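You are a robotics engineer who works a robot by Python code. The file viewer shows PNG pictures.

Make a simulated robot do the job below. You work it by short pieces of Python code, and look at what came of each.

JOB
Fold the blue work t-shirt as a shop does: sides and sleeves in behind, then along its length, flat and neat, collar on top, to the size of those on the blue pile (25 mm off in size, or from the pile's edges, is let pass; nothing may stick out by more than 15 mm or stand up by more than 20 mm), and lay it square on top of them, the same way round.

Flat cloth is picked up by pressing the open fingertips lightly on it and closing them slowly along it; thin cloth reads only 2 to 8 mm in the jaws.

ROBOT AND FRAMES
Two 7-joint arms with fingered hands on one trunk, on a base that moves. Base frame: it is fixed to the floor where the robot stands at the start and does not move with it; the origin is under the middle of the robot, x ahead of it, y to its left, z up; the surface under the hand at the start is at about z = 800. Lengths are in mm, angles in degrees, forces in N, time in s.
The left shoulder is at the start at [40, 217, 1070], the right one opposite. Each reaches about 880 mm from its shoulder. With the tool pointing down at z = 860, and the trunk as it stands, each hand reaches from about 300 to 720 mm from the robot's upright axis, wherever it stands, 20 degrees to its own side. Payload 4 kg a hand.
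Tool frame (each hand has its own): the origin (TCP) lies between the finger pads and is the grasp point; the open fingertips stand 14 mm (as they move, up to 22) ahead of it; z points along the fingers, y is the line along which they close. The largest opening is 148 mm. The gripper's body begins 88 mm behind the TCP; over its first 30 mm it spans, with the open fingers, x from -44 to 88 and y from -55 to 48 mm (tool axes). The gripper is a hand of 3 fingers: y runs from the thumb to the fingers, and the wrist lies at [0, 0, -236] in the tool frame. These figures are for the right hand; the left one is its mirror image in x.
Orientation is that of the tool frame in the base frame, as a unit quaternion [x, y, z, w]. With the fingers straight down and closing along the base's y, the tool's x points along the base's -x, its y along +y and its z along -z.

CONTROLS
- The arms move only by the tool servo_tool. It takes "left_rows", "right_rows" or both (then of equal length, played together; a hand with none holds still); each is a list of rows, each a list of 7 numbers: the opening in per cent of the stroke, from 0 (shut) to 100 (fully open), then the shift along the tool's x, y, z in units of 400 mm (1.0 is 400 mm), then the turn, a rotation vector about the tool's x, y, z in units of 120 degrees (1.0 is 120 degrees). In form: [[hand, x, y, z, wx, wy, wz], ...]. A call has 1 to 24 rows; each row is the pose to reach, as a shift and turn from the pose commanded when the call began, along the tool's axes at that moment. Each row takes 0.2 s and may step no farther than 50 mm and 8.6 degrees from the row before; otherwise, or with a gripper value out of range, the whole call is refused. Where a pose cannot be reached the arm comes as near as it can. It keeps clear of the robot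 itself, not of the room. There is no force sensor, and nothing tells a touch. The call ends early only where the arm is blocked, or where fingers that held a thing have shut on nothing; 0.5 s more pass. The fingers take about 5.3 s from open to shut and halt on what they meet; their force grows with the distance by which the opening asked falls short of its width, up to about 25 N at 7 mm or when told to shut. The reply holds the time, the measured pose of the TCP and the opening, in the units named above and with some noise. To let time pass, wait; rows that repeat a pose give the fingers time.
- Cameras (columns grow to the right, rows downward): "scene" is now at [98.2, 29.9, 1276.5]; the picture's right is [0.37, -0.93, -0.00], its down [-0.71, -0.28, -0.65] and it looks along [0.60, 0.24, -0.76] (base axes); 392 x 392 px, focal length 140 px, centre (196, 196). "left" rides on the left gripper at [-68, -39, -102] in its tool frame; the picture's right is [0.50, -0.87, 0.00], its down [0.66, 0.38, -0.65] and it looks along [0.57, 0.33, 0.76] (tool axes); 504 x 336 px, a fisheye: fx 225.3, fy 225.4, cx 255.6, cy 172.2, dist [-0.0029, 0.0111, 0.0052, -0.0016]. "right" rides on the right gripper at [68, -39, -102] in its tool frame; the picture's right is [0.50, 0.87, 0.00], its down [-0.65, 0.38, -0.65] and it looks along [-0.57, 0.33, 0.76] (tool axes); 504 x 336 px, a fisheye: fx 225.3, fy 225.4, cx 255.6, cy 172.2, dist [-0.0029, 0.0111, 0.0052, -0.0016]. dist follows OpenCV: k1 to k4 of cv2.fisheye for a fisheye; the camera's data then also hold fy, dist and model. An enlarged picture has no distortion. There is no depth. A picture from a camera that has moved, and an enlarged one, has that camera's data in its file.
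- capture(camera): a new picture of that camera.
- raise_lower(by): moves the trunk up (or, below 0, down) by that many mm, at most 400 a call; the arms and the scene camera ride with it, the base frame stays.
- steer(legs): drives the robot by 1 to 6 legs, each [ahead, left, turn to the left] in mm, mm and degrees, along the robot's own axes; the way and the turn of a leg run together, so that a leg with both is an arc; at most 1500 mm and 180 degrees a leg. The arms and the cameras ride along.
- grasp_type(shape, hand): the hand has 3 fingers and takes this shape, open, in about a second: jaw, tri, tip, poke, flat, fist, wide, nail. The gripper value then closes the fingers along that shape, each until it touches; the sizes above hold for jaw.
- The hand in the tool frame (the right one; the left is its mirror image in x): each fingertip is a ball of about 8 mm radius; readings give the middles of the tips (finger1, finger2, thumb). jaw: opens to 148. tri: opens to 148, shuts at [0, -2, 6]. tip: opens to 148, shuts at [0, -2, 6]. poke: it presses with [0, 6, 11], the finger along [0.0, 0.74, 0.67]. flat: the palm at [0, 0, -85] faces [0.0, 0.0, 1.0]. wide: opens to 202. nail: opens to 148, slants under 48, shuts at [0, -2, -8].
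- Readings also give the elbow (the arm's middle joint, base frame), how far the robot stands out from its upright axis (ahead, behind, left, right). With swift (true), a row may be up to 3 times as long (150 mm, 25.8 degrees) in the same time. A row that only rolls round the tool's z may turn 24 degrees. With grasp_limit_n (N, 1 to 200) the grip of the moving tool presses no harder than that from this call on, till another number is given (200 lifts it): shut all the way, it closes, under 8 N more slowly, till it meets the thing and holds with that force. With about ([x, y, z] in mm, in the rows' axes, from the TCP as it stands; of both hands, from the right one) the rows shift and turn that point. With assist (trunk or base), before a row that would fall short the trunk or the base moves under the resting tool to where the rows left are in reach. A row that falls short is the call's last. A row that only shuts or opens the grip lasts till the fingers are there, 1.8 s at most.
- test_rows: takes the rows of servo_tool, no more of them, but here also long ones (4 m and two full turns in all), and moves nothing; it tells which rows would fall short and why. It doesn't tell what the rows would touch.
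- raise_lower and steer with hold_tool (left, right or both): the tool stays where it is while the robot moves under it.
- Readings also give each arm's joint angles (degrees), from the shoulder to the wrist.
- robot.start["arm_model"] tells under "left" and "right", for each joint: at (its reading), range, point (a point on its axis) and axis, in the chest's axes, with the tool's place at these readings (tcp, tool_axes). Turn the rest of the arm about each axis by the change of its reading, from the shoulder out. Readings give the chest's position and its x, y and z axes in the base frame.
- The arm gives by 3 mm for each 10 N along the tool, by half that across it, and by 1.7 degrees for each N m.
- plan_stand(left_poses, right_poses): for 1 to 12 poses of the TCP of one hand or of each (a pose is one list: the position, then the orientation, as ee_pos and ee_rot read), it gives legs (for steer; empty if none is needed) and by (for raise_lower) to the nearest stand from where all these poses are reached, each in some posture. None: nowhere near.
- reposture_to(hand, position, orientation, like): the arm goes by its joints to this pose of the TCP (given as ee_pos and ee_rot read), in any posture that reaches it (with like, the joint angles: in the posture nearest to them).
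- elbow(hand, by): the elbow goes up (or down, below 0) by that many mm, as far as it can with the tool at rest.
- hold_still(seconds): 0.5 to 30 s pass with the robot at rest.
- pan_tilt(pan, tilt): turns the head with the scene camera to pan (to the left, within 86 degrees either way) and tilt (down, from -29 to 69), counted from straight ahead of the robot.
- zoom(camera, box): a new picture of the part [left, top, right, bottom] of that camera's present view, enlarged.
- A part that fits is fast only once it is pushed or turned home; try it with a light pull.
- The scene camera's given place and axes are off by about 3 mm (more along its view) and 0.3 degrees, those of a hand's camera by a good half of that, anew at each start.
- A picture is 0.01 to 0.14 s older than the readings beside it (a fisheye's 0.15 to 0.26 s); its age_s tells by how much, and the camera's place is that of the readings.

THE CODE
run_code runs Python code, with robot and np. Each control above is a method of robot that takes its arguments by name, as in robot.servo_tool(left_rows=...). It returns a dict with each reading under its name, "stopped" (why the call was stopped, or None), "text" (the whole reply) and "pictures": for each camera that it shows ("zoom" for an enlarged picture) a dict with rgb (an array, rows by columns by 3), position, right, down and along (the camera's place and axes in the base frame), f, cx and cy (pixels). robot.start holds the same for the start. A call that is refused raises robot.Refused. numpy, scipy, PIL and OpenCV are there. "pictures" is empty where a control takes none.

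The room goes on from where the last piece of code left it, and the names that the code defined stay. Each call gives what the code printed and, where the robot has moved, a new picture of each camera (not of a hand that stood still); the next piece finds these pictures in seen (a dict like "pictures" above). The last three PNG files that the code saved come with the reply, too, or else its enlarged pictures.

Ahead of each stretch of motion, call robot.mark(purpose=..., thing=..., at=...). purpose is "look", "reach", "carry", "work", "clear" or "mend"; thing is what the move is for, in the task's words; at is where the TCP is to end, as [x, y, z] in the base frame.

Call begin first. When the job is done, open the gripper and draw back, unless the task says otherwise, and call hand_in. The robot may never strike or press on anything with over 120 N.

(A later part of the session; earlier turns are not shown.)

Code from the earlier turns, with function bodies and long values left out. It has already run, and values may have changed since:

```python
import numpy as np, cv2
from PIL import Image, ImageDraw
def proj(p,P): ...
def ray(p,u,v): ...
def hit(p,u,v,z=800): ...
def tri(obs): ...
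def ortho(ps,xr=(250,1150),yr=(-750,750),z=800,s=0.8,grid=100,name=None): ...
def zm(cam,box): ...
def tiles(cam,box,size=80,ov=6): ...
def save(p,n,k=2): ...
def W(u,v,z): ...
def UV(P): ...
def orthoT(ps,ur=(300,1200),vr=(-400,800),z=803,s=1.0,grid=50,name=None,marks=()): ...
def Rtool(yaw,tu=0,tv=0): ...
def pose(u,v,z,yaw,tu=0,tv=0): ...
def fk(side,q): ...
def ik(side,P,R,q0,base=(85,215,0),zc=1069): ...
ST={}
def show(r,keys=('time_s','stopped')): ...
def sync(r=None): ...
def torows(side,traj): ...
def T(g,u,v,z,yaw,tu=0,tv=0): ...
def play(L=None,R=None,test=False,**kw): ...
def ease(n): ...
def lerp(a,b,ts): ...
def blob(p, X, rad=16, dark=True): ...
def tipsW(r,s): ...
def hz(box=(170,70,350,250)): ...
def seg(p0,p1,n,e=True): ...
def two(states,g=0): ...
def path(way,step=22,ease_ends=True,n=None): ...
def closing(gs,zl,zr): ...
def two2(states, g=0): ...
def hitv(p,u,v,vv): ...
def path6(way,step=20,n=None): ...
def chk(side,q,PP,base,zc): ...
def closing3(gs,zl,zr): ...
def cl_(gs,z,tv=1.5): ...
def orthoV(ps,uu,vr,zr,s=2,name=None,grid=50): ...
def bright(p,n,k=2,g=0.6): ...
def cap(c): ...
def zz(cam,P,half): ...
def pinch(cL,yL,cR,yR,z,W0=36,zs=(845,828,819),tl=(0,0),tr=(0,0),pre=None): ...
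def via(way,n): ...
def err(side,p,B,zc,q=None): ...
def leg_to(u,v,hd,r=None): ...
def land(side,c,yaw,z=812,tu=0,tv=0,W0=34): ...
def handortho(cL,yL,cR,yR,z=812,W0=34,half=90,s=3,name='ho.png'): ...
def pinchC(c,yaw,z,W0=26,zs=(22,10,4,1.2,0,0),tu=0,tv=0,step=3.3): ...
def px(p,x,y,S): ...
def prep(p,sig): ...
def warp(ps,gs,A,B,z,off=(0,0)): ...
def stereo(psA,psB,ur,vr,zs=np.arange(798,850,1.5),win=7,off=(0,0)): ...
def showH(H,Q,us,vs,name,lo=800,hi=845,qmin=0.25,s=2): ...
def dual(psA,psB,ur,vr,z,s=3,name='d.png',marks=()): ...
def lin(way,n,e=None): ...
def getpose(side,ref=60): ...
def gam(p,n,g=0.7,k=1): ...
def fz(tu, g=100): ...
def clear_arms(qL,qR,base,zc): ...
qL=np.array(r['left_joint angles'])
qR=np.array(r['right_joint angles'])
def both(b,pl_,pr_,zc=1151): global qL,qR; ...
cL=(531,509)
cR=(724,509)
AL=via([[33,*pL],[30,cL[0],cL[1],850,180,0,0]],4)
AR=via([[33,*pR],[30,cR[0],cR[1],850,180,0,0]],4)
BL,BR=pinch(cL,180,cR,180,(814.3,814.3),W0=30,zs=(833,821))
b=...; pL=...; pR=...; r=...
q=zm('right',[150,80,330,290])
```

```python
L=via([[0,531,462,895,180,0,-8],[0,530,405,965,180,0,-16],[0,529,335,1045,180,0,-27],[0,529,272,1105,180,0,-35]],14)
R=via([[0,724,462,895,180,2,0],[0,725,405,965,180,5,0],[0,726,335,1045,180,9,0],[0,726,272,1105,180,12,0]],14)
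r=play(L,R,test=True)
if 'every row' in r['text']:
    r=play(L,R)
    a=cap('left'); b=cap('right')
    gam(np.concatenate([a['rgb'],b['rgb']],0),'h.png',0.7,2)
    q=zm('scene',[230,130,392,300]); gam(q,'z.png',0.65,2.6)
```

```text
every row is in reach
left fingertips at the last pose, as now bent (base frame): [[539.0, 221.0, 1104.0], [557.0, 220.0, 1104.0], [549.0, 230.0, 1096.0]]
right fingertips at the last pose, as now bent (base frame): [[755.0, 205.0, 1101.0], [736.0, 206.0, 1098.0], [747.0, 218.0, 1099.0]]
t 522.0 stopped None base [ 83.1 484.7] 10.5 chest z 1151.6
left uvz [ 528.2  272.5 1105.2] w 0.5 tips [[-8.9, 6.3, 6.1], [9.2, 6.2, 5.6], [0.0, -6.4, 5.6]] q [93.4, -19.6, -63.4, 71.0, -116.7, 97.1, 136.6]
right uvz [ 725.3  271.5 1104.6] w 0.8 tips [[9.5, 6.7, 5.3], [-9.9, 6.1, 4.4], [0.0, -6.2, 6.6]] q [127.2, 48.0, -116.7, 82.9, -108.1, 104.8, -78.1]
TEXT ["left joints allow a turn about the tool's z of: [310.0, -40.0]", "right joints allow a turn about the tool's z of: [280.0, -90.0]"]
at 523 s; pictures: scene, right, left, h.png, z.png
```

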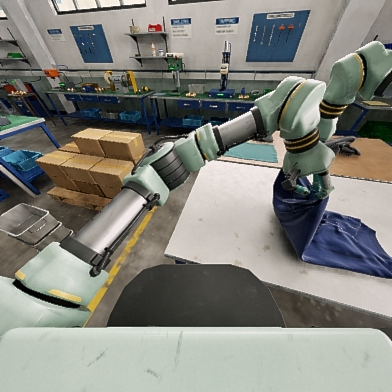

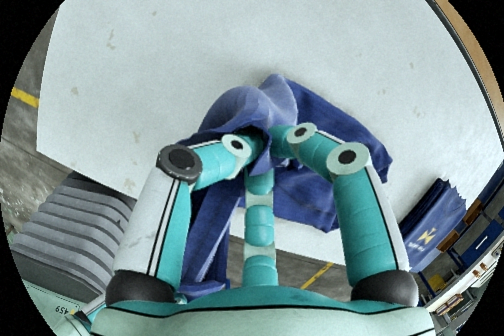

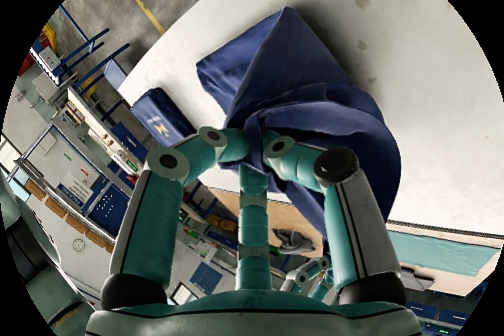

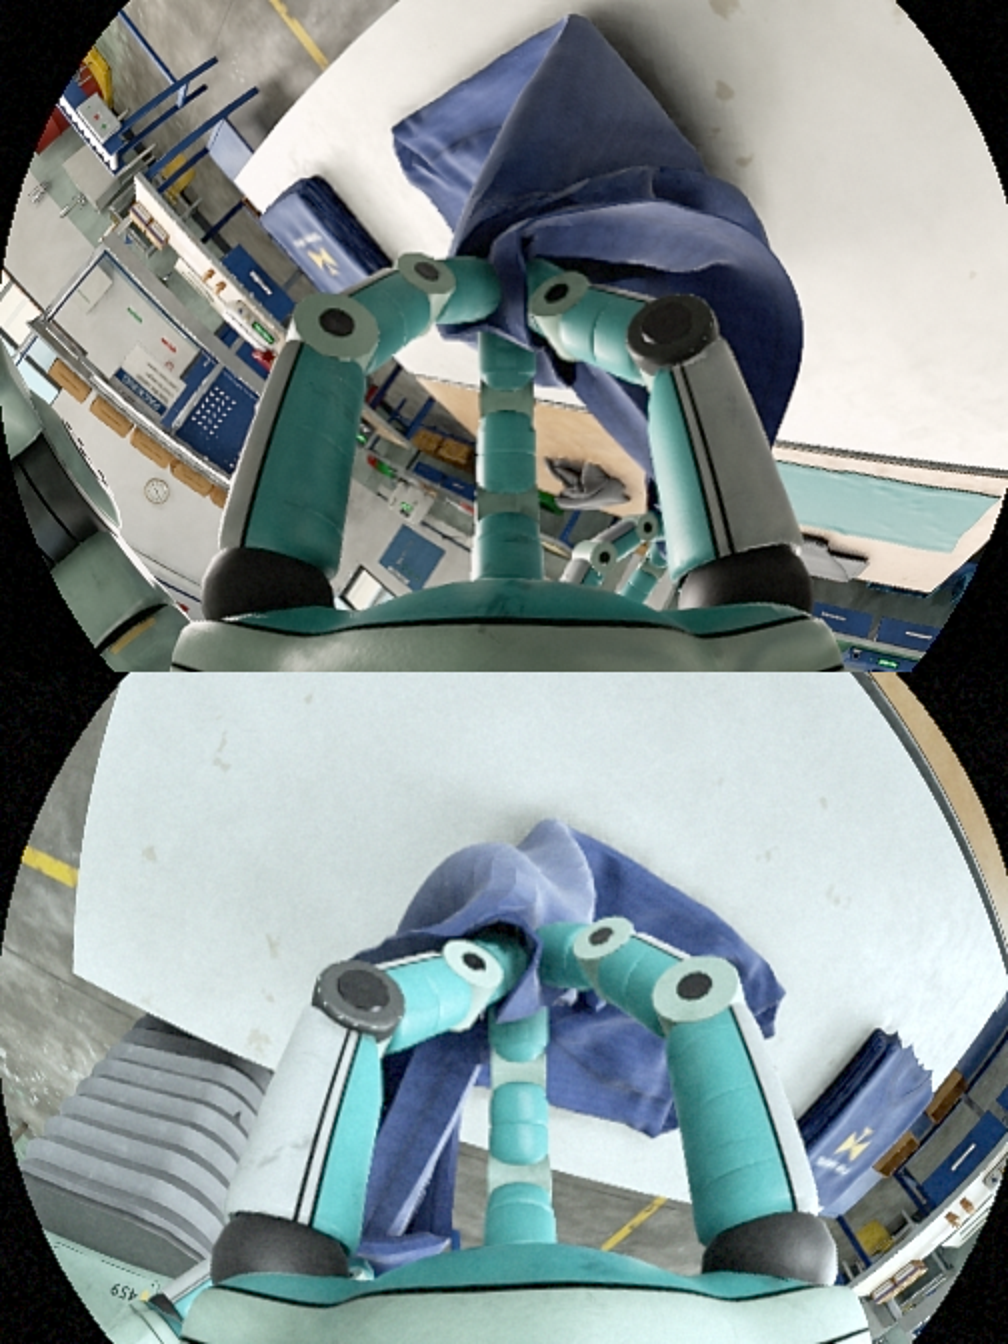

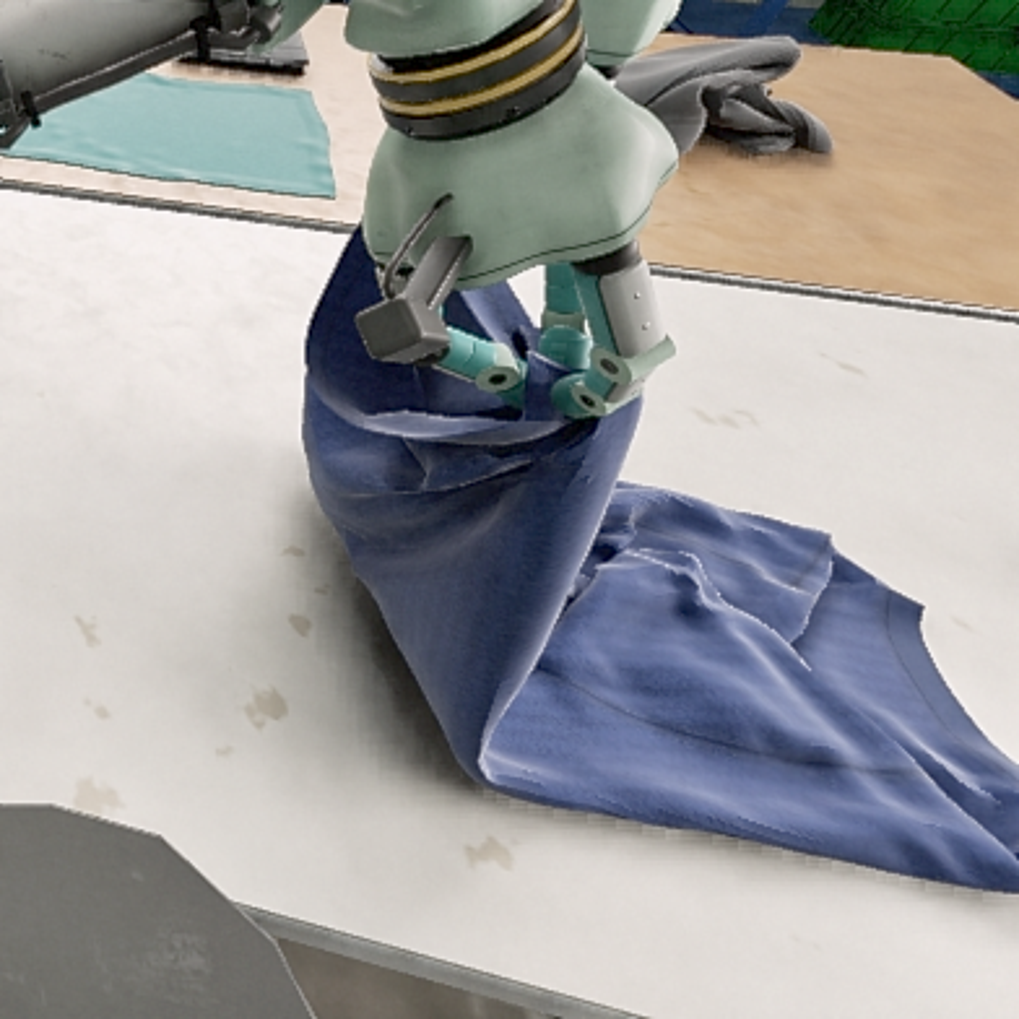

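```python
r=robot.steer(legs=[leg_to(88,180,15)],hold_tool='both'); show(r); print(r['text'][-600:])
ps=tiles('scene',[140,150,380,320],100)
orthoT(ps,ur=(380,900),vr=(-300,650),z=808,s=1.4,name='o.png')
q=zm('scene',[140,100,330,290]); gam(q,'z.png',0.65,2.6)
```

```text
t 529.5 stopped None base [ 81.5 188. ] 9.9 chest z 1151.3
left uvz [ 524.9  279.5 1105.3] w 0.5 tips [[-8.9, 6.3, 6.1], [9.2, 6.2, 5.6], [0.0, -6.4, 5.6]] q [87.8, 22.2, -57.5, 97.5, -106.9, 109.8, 119.3]
right uvz [ 723.1  277.8 1105.3] w 0.8 tips [[9.5, 6.7, 5.3], [-9.9, 6.1, 4.4], [0.0, -6.2, 6.6]] q [116.8, 7.4, -108.8, 55.6, -103.6, 105.3, -63.7]
 571.0, 1155.0]
right_ee_pos: [743.4, 217.6, 1105.3]
right_ee_rot: [0.994, -0.044, 0.104, 0.004]
right_gripper_width: 0.8
right_shape: jaw
right_fingertips: [[9.5, 6.7, 5.3], [-9.9, 6.1, 4.4], [0.0, -6.2, 6.6]]
right_joint angles: [116.8, 7.4, -108.8, 55.6, -103.6, 105.3, -63.7]
right_elbow: [506.0, 10.0, 1308.0]
trunk travel left (down, up): [-323.0, 183.0]
robot x, y, heading: [96.6, 180.7, 9.9]
stands out: [720.0, 280.0, 410.0, 310.0]
chest position: [106.5, 180.0, 1151.3]
chest axes: [[0.9854, 0.1704, -0.0054], [-0.1704, 0.9854, -0.0005], [0.0052, 0.0014, 1.0]]
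head pan, tilt: [-0.1, 44.9]
at 530 s; pictures: scene, right, left, o.png, z.png
```

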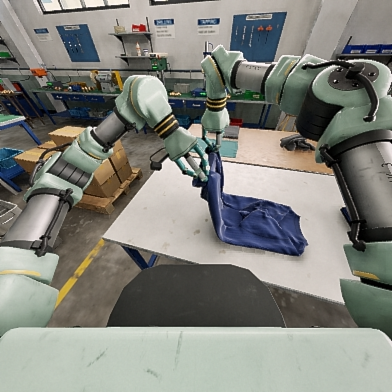

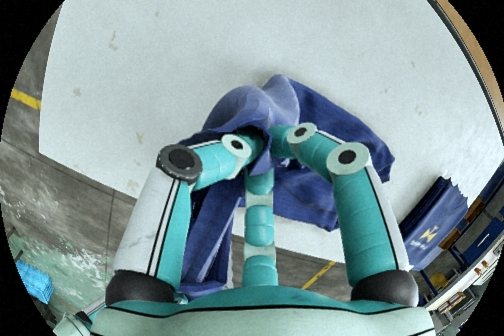

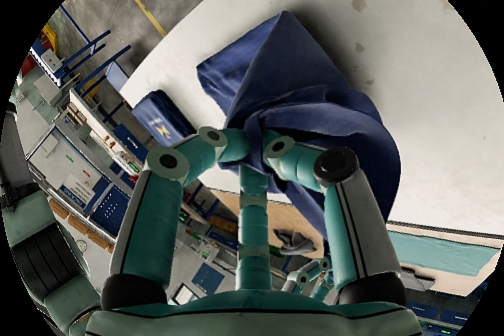

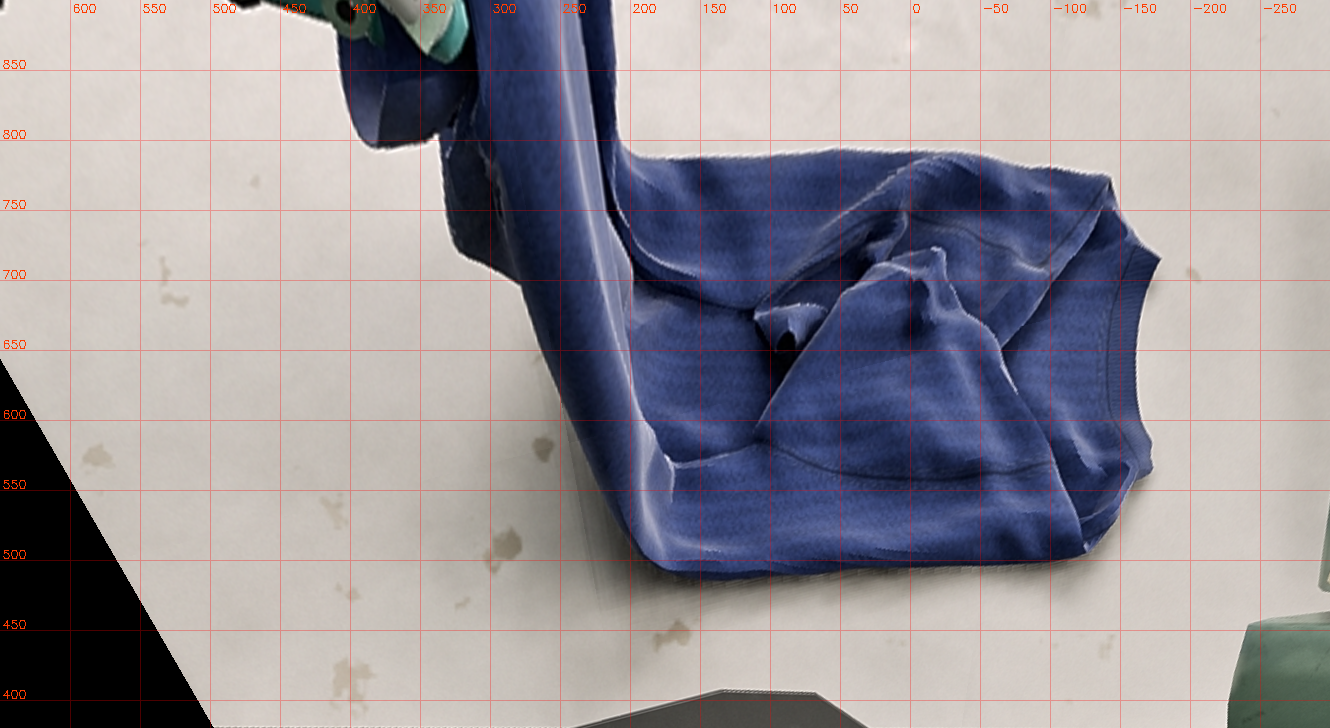

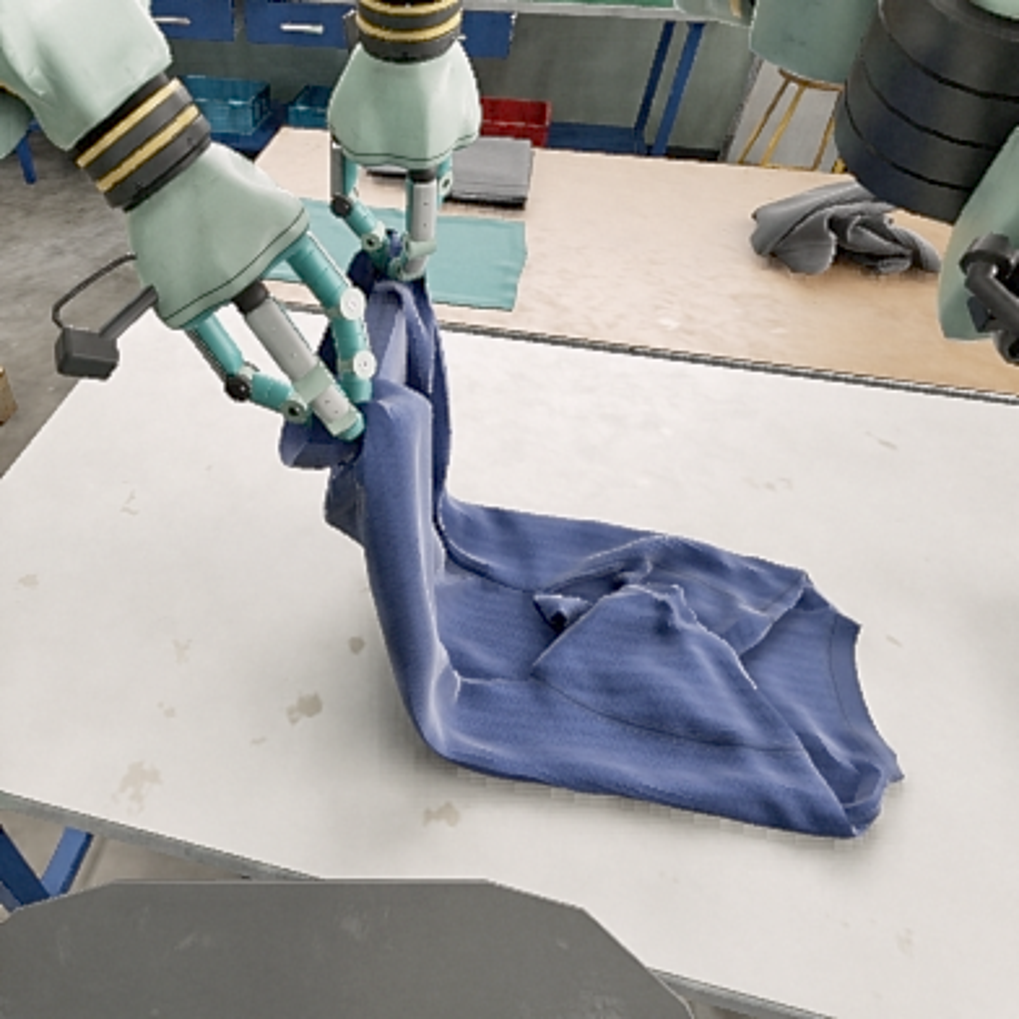

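```python
sync()
robot.mark(purpose="work",thing="hem: lay it over on the shoulders",at=[float(x) for x in W(540,-122,845)])
r=robot.steer(legs=[leg_to(88,88,14.6)]); show(r); sync()
pL=getpose('left',180); pR=getpose('right',180); print(pL,pR)
L=via([[0,*pL],[0,536,90,1045,180,0,-35],[0,539,0,968,180,0,-35],[0,540,-60,912,180,0,-35]],13)
R=via([[0,*pR],[0,733,90,1045,180,9,-9],[0,736,0,968,180,5,-19],[0,737,-60,912,180,3,-26]],13)
r=play(L,R,test=True)
if 'every row' in r['text']:
    r=play(L,R)
    ps=tiles('scene',[110,150,340,320],100)
    orthoT(ps,ur=(380,900),vr=(-300,650),z=812,s=1.4,name='o.png')
    a=cap('left'); b=cap('right')
    gam(np.concatenate([a['rgb'],b['rgb']],0),'h.png',0.7,2)
    q=zm('scene',[170,150,330,290]); gam(q,'z.png',0.65,2.6)
```

```text
t 531.6 stopped None base [91.9 88.4] 9.9 chest z 1151.3
left uvz [ 531.8  183.2 1105.2] w 0.5 tips [[-8.9, 6.3, 6.1], [9.2, 6.2, 5.6], [0.0, -6.4, 5.6]] q [87.8, 22.2, -57.5, 97.5, -106.9, 109.8, 119.2]
right uvz [ 729.8  181.6 1105.1] w 0.8 tips [[9.5, 6.7, 5.3], [-9.9, 6.1, 4.4], [0.0, -6.2, 6.6]] q [116.8, 7.4, -108.8, 55.6, -103.5, 105.3, -63.7]
[np.float64(531.7779231162542), np.float64(183.18908397107938), np.float64(1105.2), np.float64(179.48267094494588), np.float64(-0.23694434343739965), np.float64(-35.19551182114674)] [np.float64(729.7733212503858), np.float64(181.6072123875624), np.float64(1105.1), np.float64(179.63002327774203), np.float64(11.94315006193138), np.float64(-0.007863302536518952)]
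every row is in reach
left fingertips at the last pose, as now bent (base frame): [[523.0, -114.0, 910.0], [541.0, -115.0, 910.0], [533.0, -104.0, 903.0]]
right fingertips at the last pose, as now bent (base frame): [[738.0, -131.0, 909.0], [719.0, -130.0, 909.0], [730.0, -120.0, 903.0]]
t 534.9 stopped None base [91.9 88.5] 9.9 chest z 1151.3
left uvz [540.2 -61.8 910.9] w 0.5 tips [[-8.9, 6.3, 6.1], [9.2, 6.2, 5.6], [0.0, -6.4, 5.6]] q [69.8, -7.4, -72.7, 85.5, -127.7, 87.6, 136.0]
right uvz [736.5 -62.5 911.3] w 0.5 tips [[9.5, 6.7, 5.3], [-9.9, 6.1, 4.4], [0.0, -6.2, 6.6]] q [106.4, 23.9, -128.8, 73.1, -114.0, 102.4, -65.1]
TEXT ["left joints allow a turn about the tool's z of: [310.0, -60.0]", "right joints allow a turn about the tool's z of: [260.0, -110.0]"]
at 536 s; pictures: scene, right, left, o.png, h.png, z.png
```

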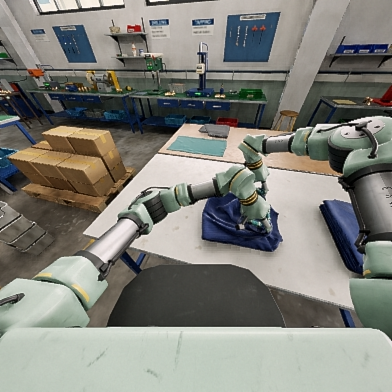

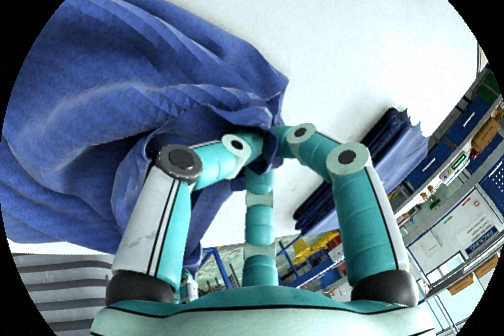

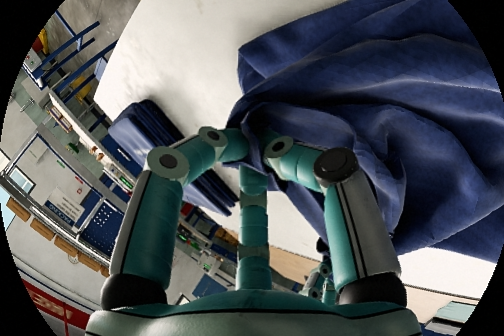

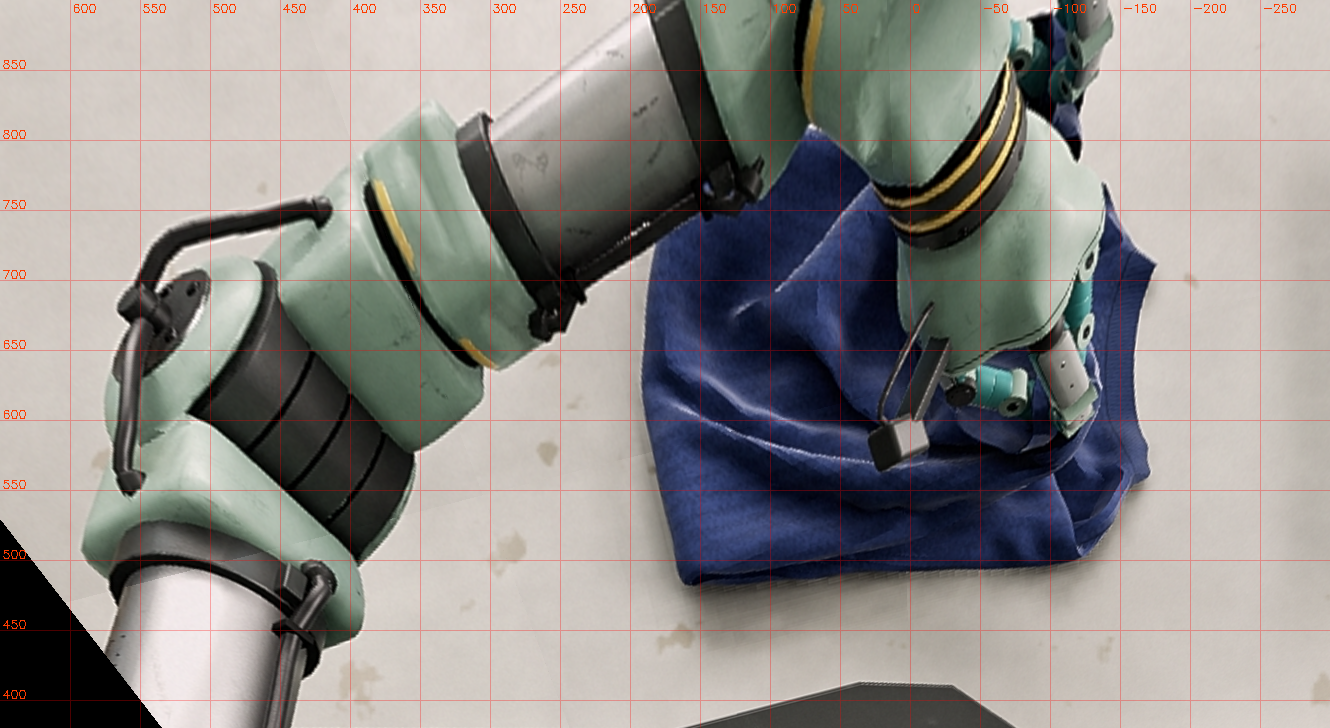

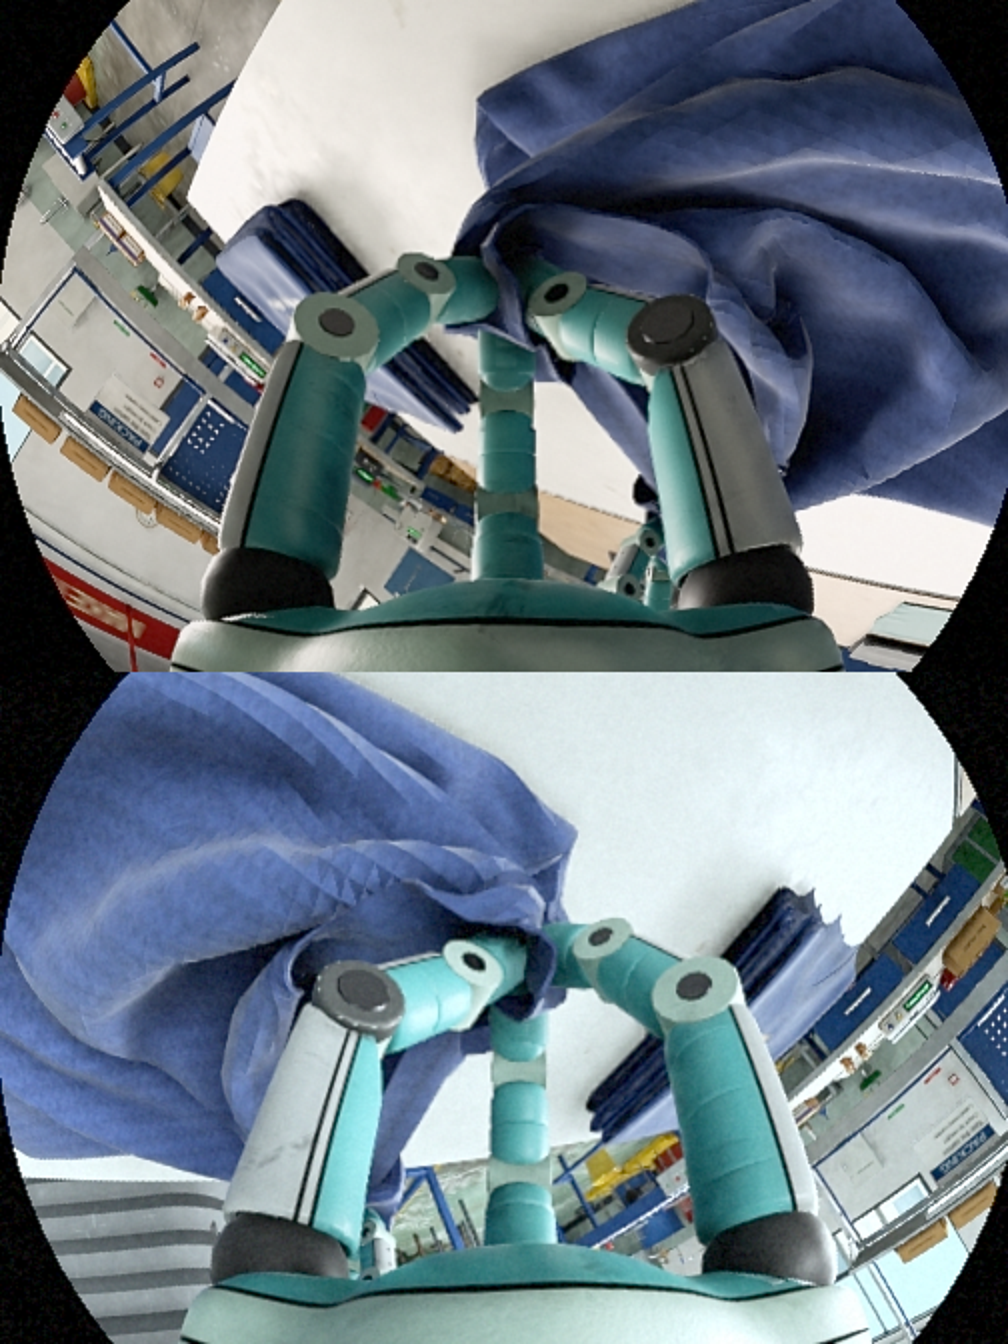

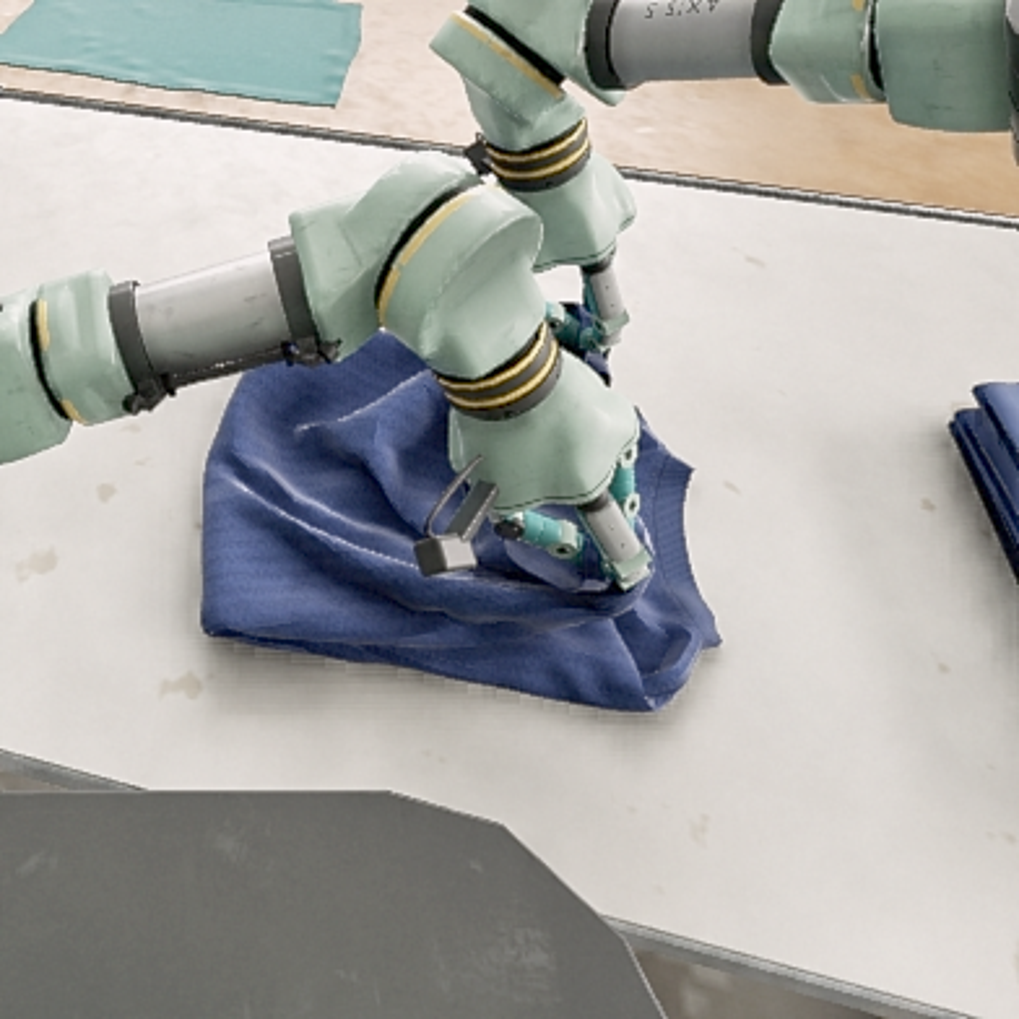

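```python
L=via([[0,540,-60,912,180,0,-35],[0,540,-100,868,180,0,-32],[0,540,-118,840,180,0,-28]],7)
R=via([[0,737,-60,912,180,3,-26],[0,738,-100,868,180,1,-25],[0,738,-118,840,180,0,-24]],7)
L+=[T(g,540,-118,840,180,0,-28) for g in (4,8,12,16,20,22)]
R+=[T(g,738,-118,840,180,0,-24) for g in (4,8,12,16,20,22)]
r=play(L,R,test=True)
if 'every row' in r['text']:
    r=play(L,R)
    a=cap('left'); b=cap('right')
    gam(np.concatenate([a['rgb'],b['rgb']],0),'h.png',0.7,2)
    q=zm('scene',[170,150,330,290]); gam(q,'z.png',0.65,2.6)
```

```text
every row is in reach
left fingertips at the last pose, as now bent (base frame): [[519.0, -171.0, 837.0], [537.0, -172.0, 837.0], [529.0, -160.0, 831.0]]
right fingertips at the last pose, as now bent (base frame): [[734.0, -189.0, 836.0], [715.0, -187.0, 837.0], [726.0, -177.0, 831.0]]
t 539.8 stopped None base [91.9 88.5] 9.9 chest z 1151.3
left uvz [ 540.1 -119.4  839.4] w 32.0 tips [[-13.8, 8.5, 3.1], [13.5, 8.2, 4.4], [0.4, -21.8, 4.0]] q [67.2, -19.2, -80.2, 69.1, -131.5, 84.7, 134.5]
right uvz [ 737.8 -120.1  839.1] w 33.8 tips [[20.2, 11.7, 6.6], [-20.8, 11.8, 5.7], [-0.3, -26.0, 5.9]] q [98.8, 30.0, -128.8, 70.7, -114.3, 95.0, -65.9]
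TEXT ["left joints allow a turn about the tool's z of: [310.0, -40.0]", "right joints allow a turn about the tool's z of: [260.0, -100.0]"]
at 541 s; pictures: scene, right, left, h.png, z.png
```

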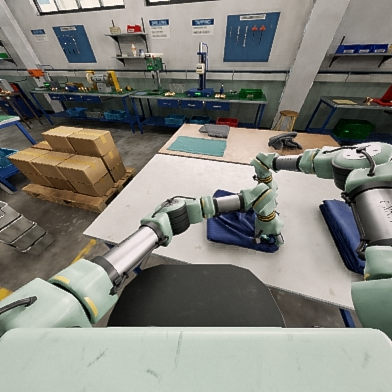

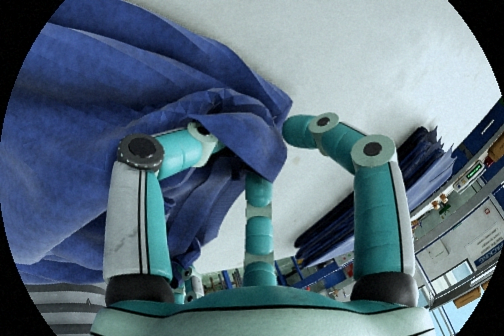

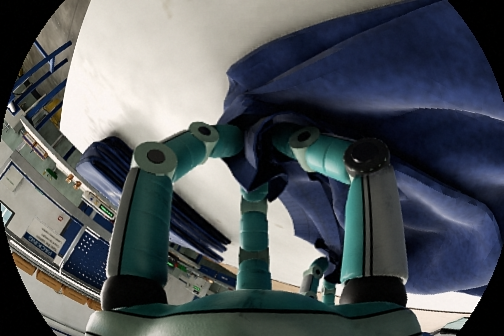

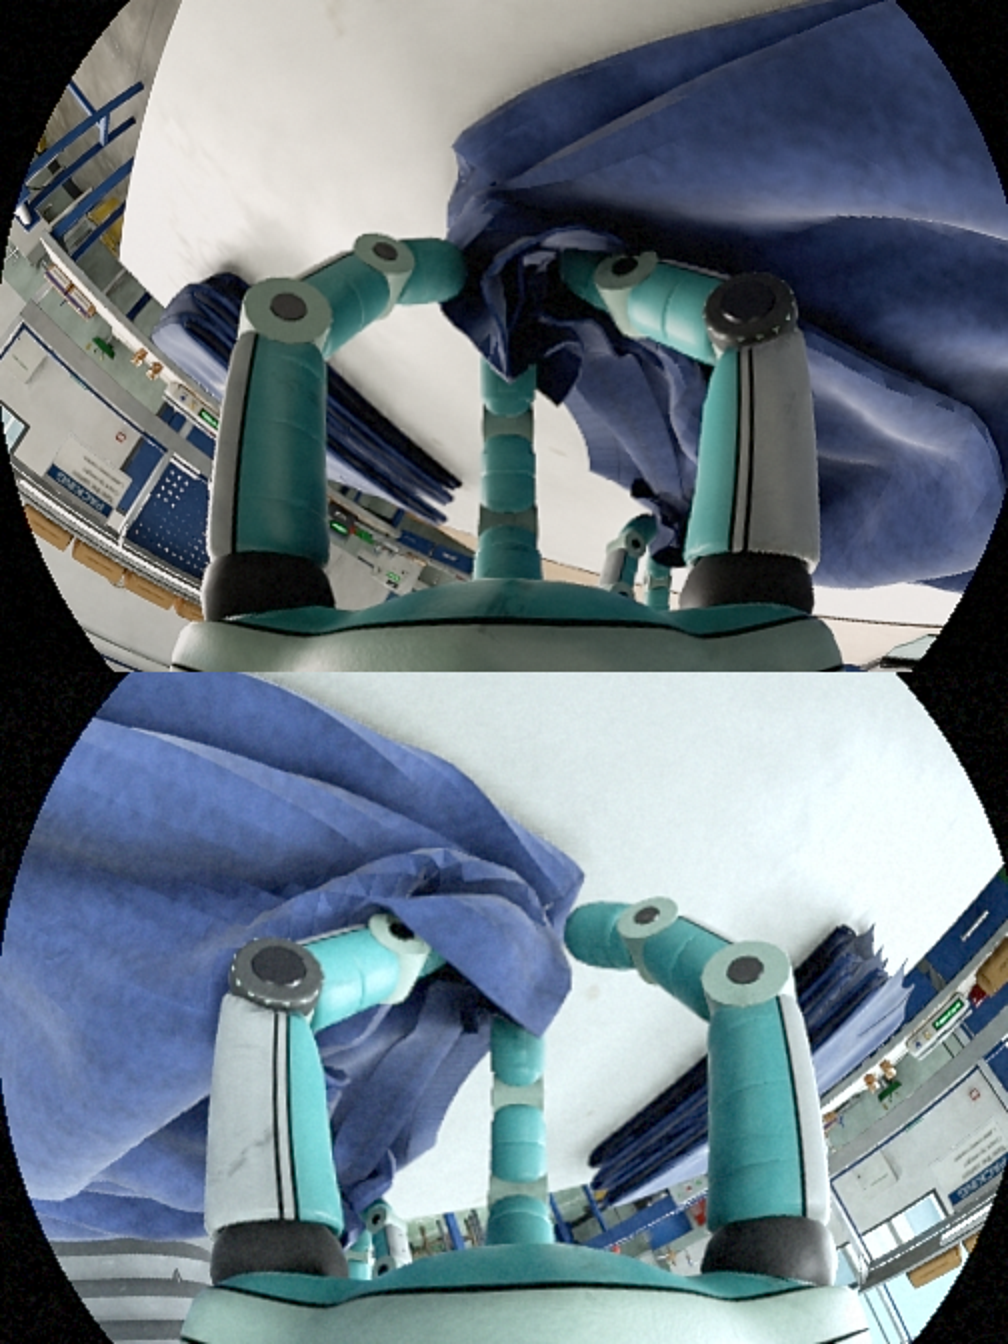

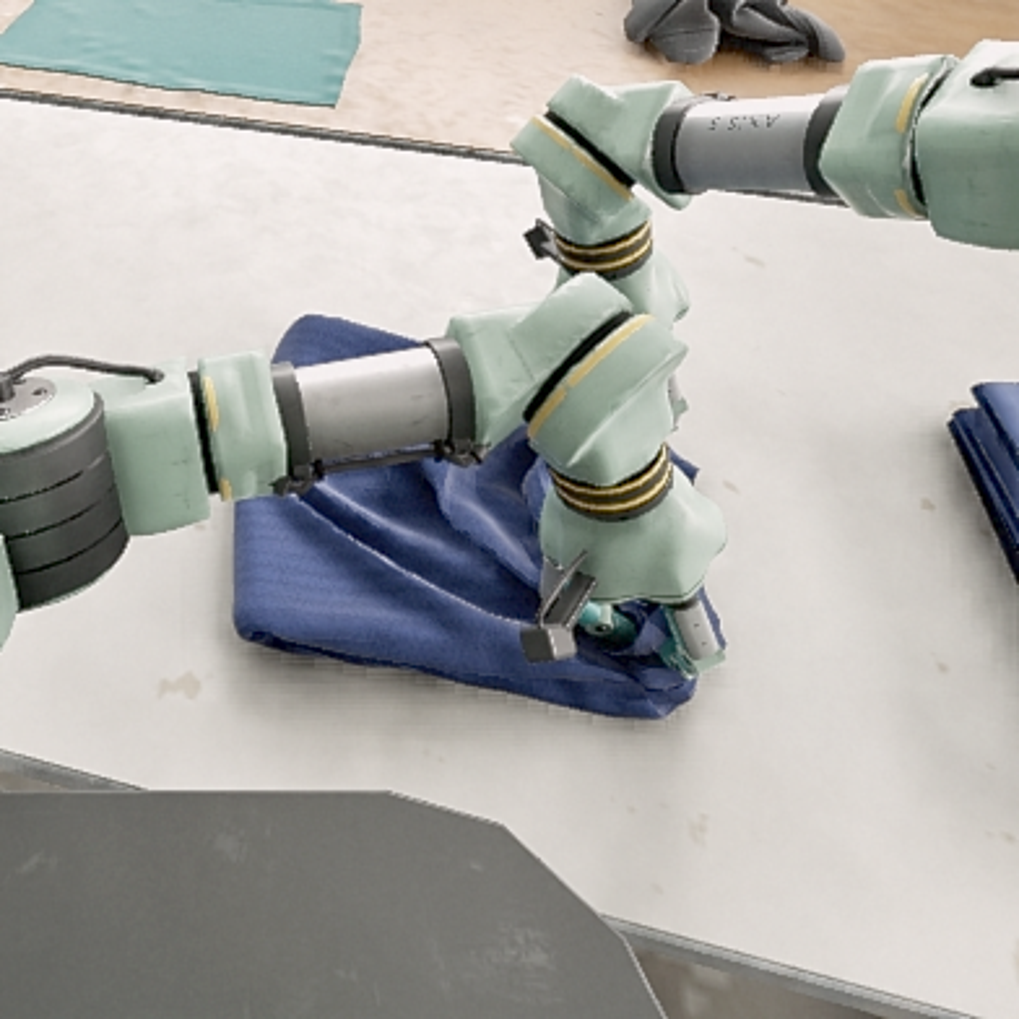

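```python
robot.mark(purpose="clear",thing="hem: let go",at=[float(x) for x in W(530,120,960)])
L=lin([[22,540,-118,840,180,0,-28],[33,540,-116,846,180,0,-26],[44,540,-114,858,180,0,-22]],6)
R=lin([[22,738,-118,840,180,0,-24],[33,738,-116,846,180,0,-22],[44,738,-114,858,180,0,-18]],6)
L+=via([[44,540,-114,858,180,0,-22],[44,540,-100,910,180,0,-18],[36,535,20,950,172,0,-8],[26,530,190,950,160,0,0]],13)
R+=via([[44,738,-114,858,180,0,-18],[44,738,-105,910,180,0,-12],[36,740,-150,945,160,2,-4],[26,740,-210,950,130,4,0]],13)
r=play(L,R,test=True)
if 'every row' in r['text']:
    r=play(L,R)
    ps=tiles('scene',[170,150,330,300],80)
    orthoT(ps,ur=(420,860),vr=(-250,250),z=825,s=2.4,grid=25,name='o.png'); gam(np.array(Image.open('o.png')),'o.png',0.7)
    a=cap('left'); b=cap('right')
    gam(np.concatenate([a['rgb'],b['rgb']],0),'h.png',0.7,2)
```

```text
every row is in reach
left fingertips at the last pose, as now bent (base frame): [[529.0, 142.0, 945.0], [553.0, 131.0, 944.0], [552.0, 162.0, 945.0]]
right fingertips at the last pose, as now bent (base frame): [[723.0, -297.0, 943.0], [699.0, -262.0, 941.0], [740.0, -259.0, 944.0]]
t 545.5 stopped None base [91.9 88.5] 9.9 chest z 1151.8
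left uvz [529.9 187.7 950.1] w 37.2 tips [[-22.8, 12.9, 6.1], [22.7, 12.4, 5.5], [-0.2, -27.7, 5.6]] q [94.6, 12.1, -89.4, 99.6, -121.3, 110.8, 107.1]
right uvz [ 739.8 -212.7  948.4] w 38.5 tips [[23.5, 12.6, 5.2], [-23.0, 13.5, 5.8], [-0.6, -27.1, 5.6]] q [108.9, 56.3, -115.3, 77.1, -108.7, 95.4, -36.1]
TEXT ["left joints allow a turn about the tool's z of: [280.0, -90.0]", "right joints allow a turn about the tool's z of: [210.0, -130.0]"]
at 545 s; pictures: scene, right, left, o.png, h.png
```

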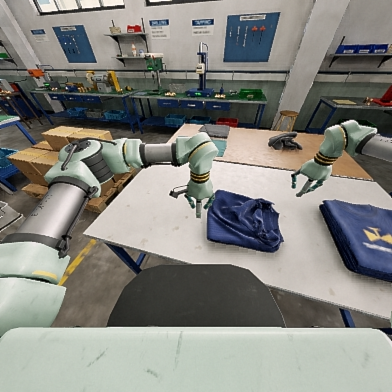

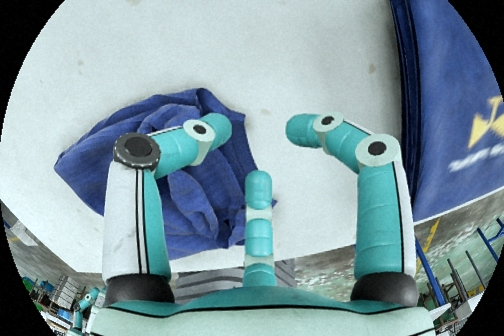

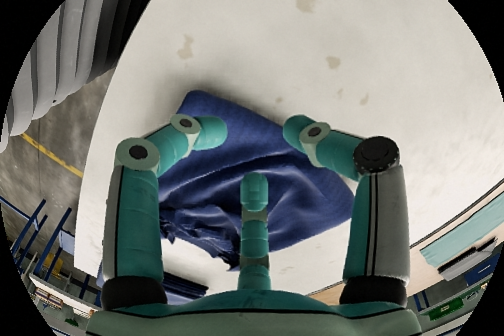

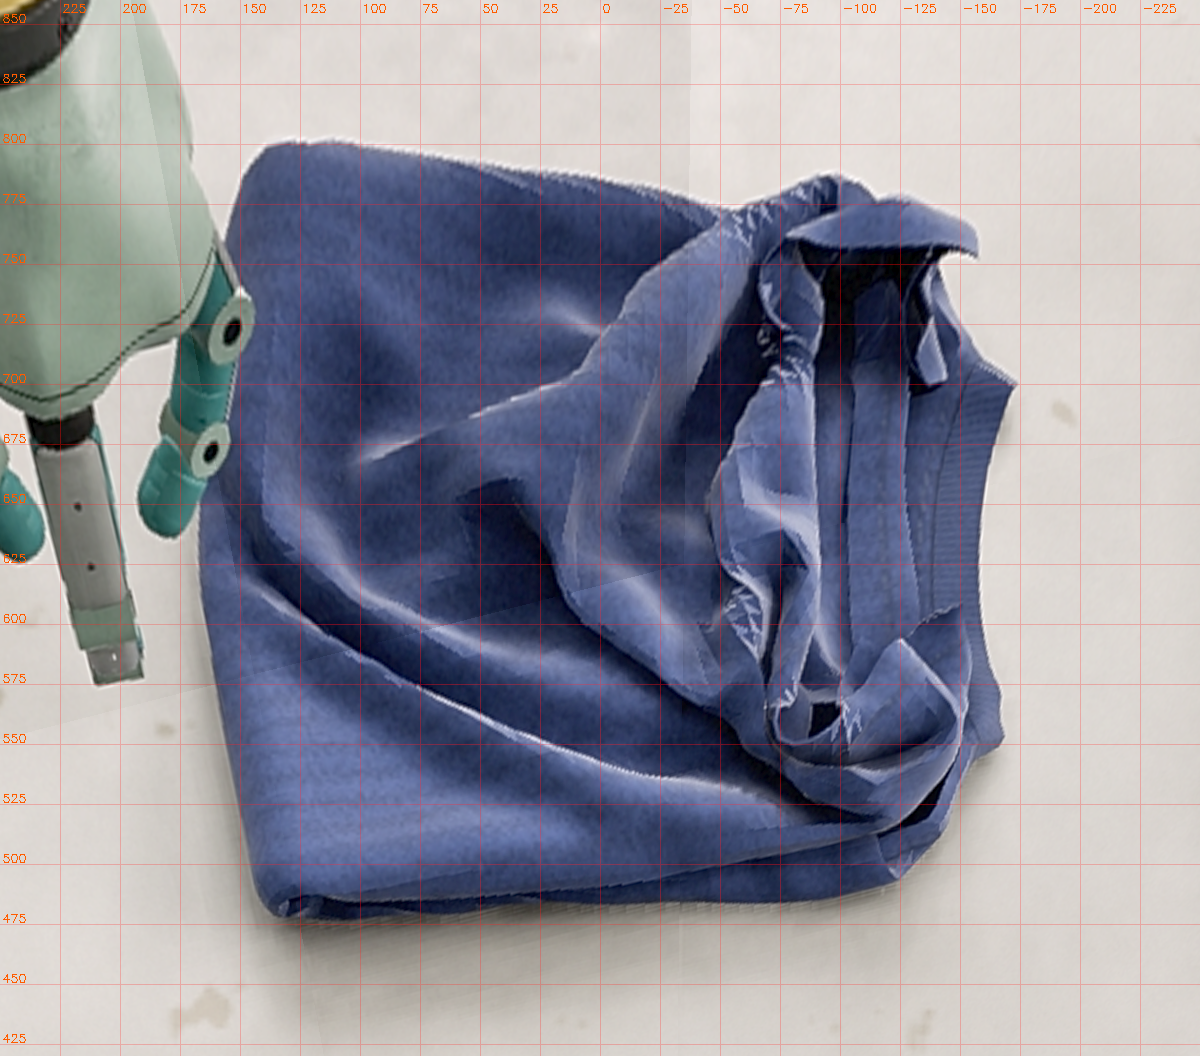

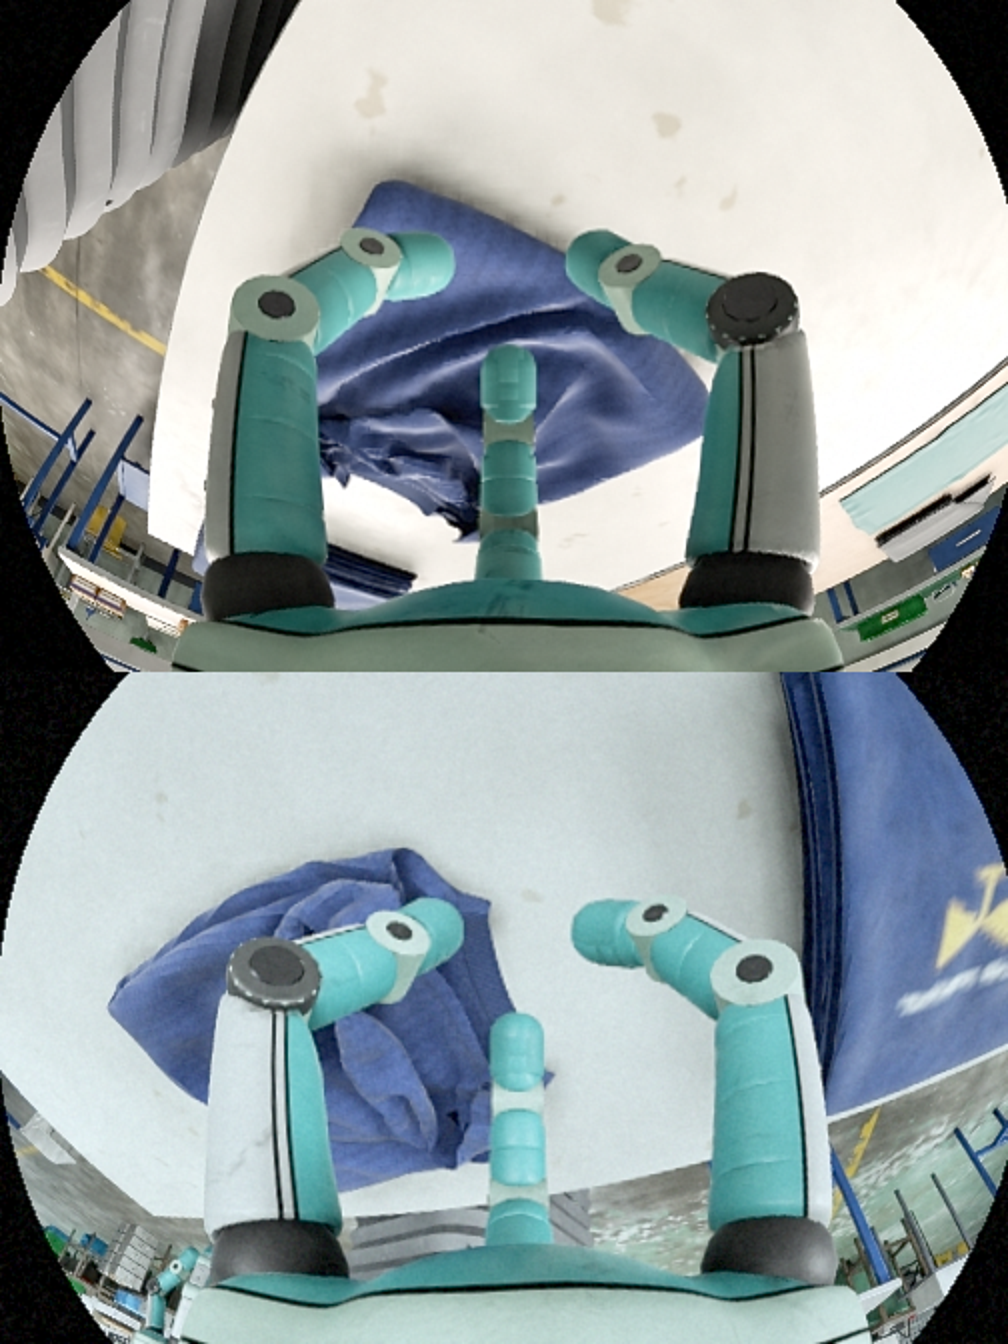

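```python
q=zm('right',[50,70,290,290]); gam(q,'z.png',0.7,2.2)
q=zm('scene',[200,185,290,262]); gam(q,'z2.png',0.6,2.8)
q=zm('left',[150,80,370,290]); gam(q,'z3.png',0.6,2)
```

```text
at 545 s; pictures: z.png, z2.png, z3.png
```

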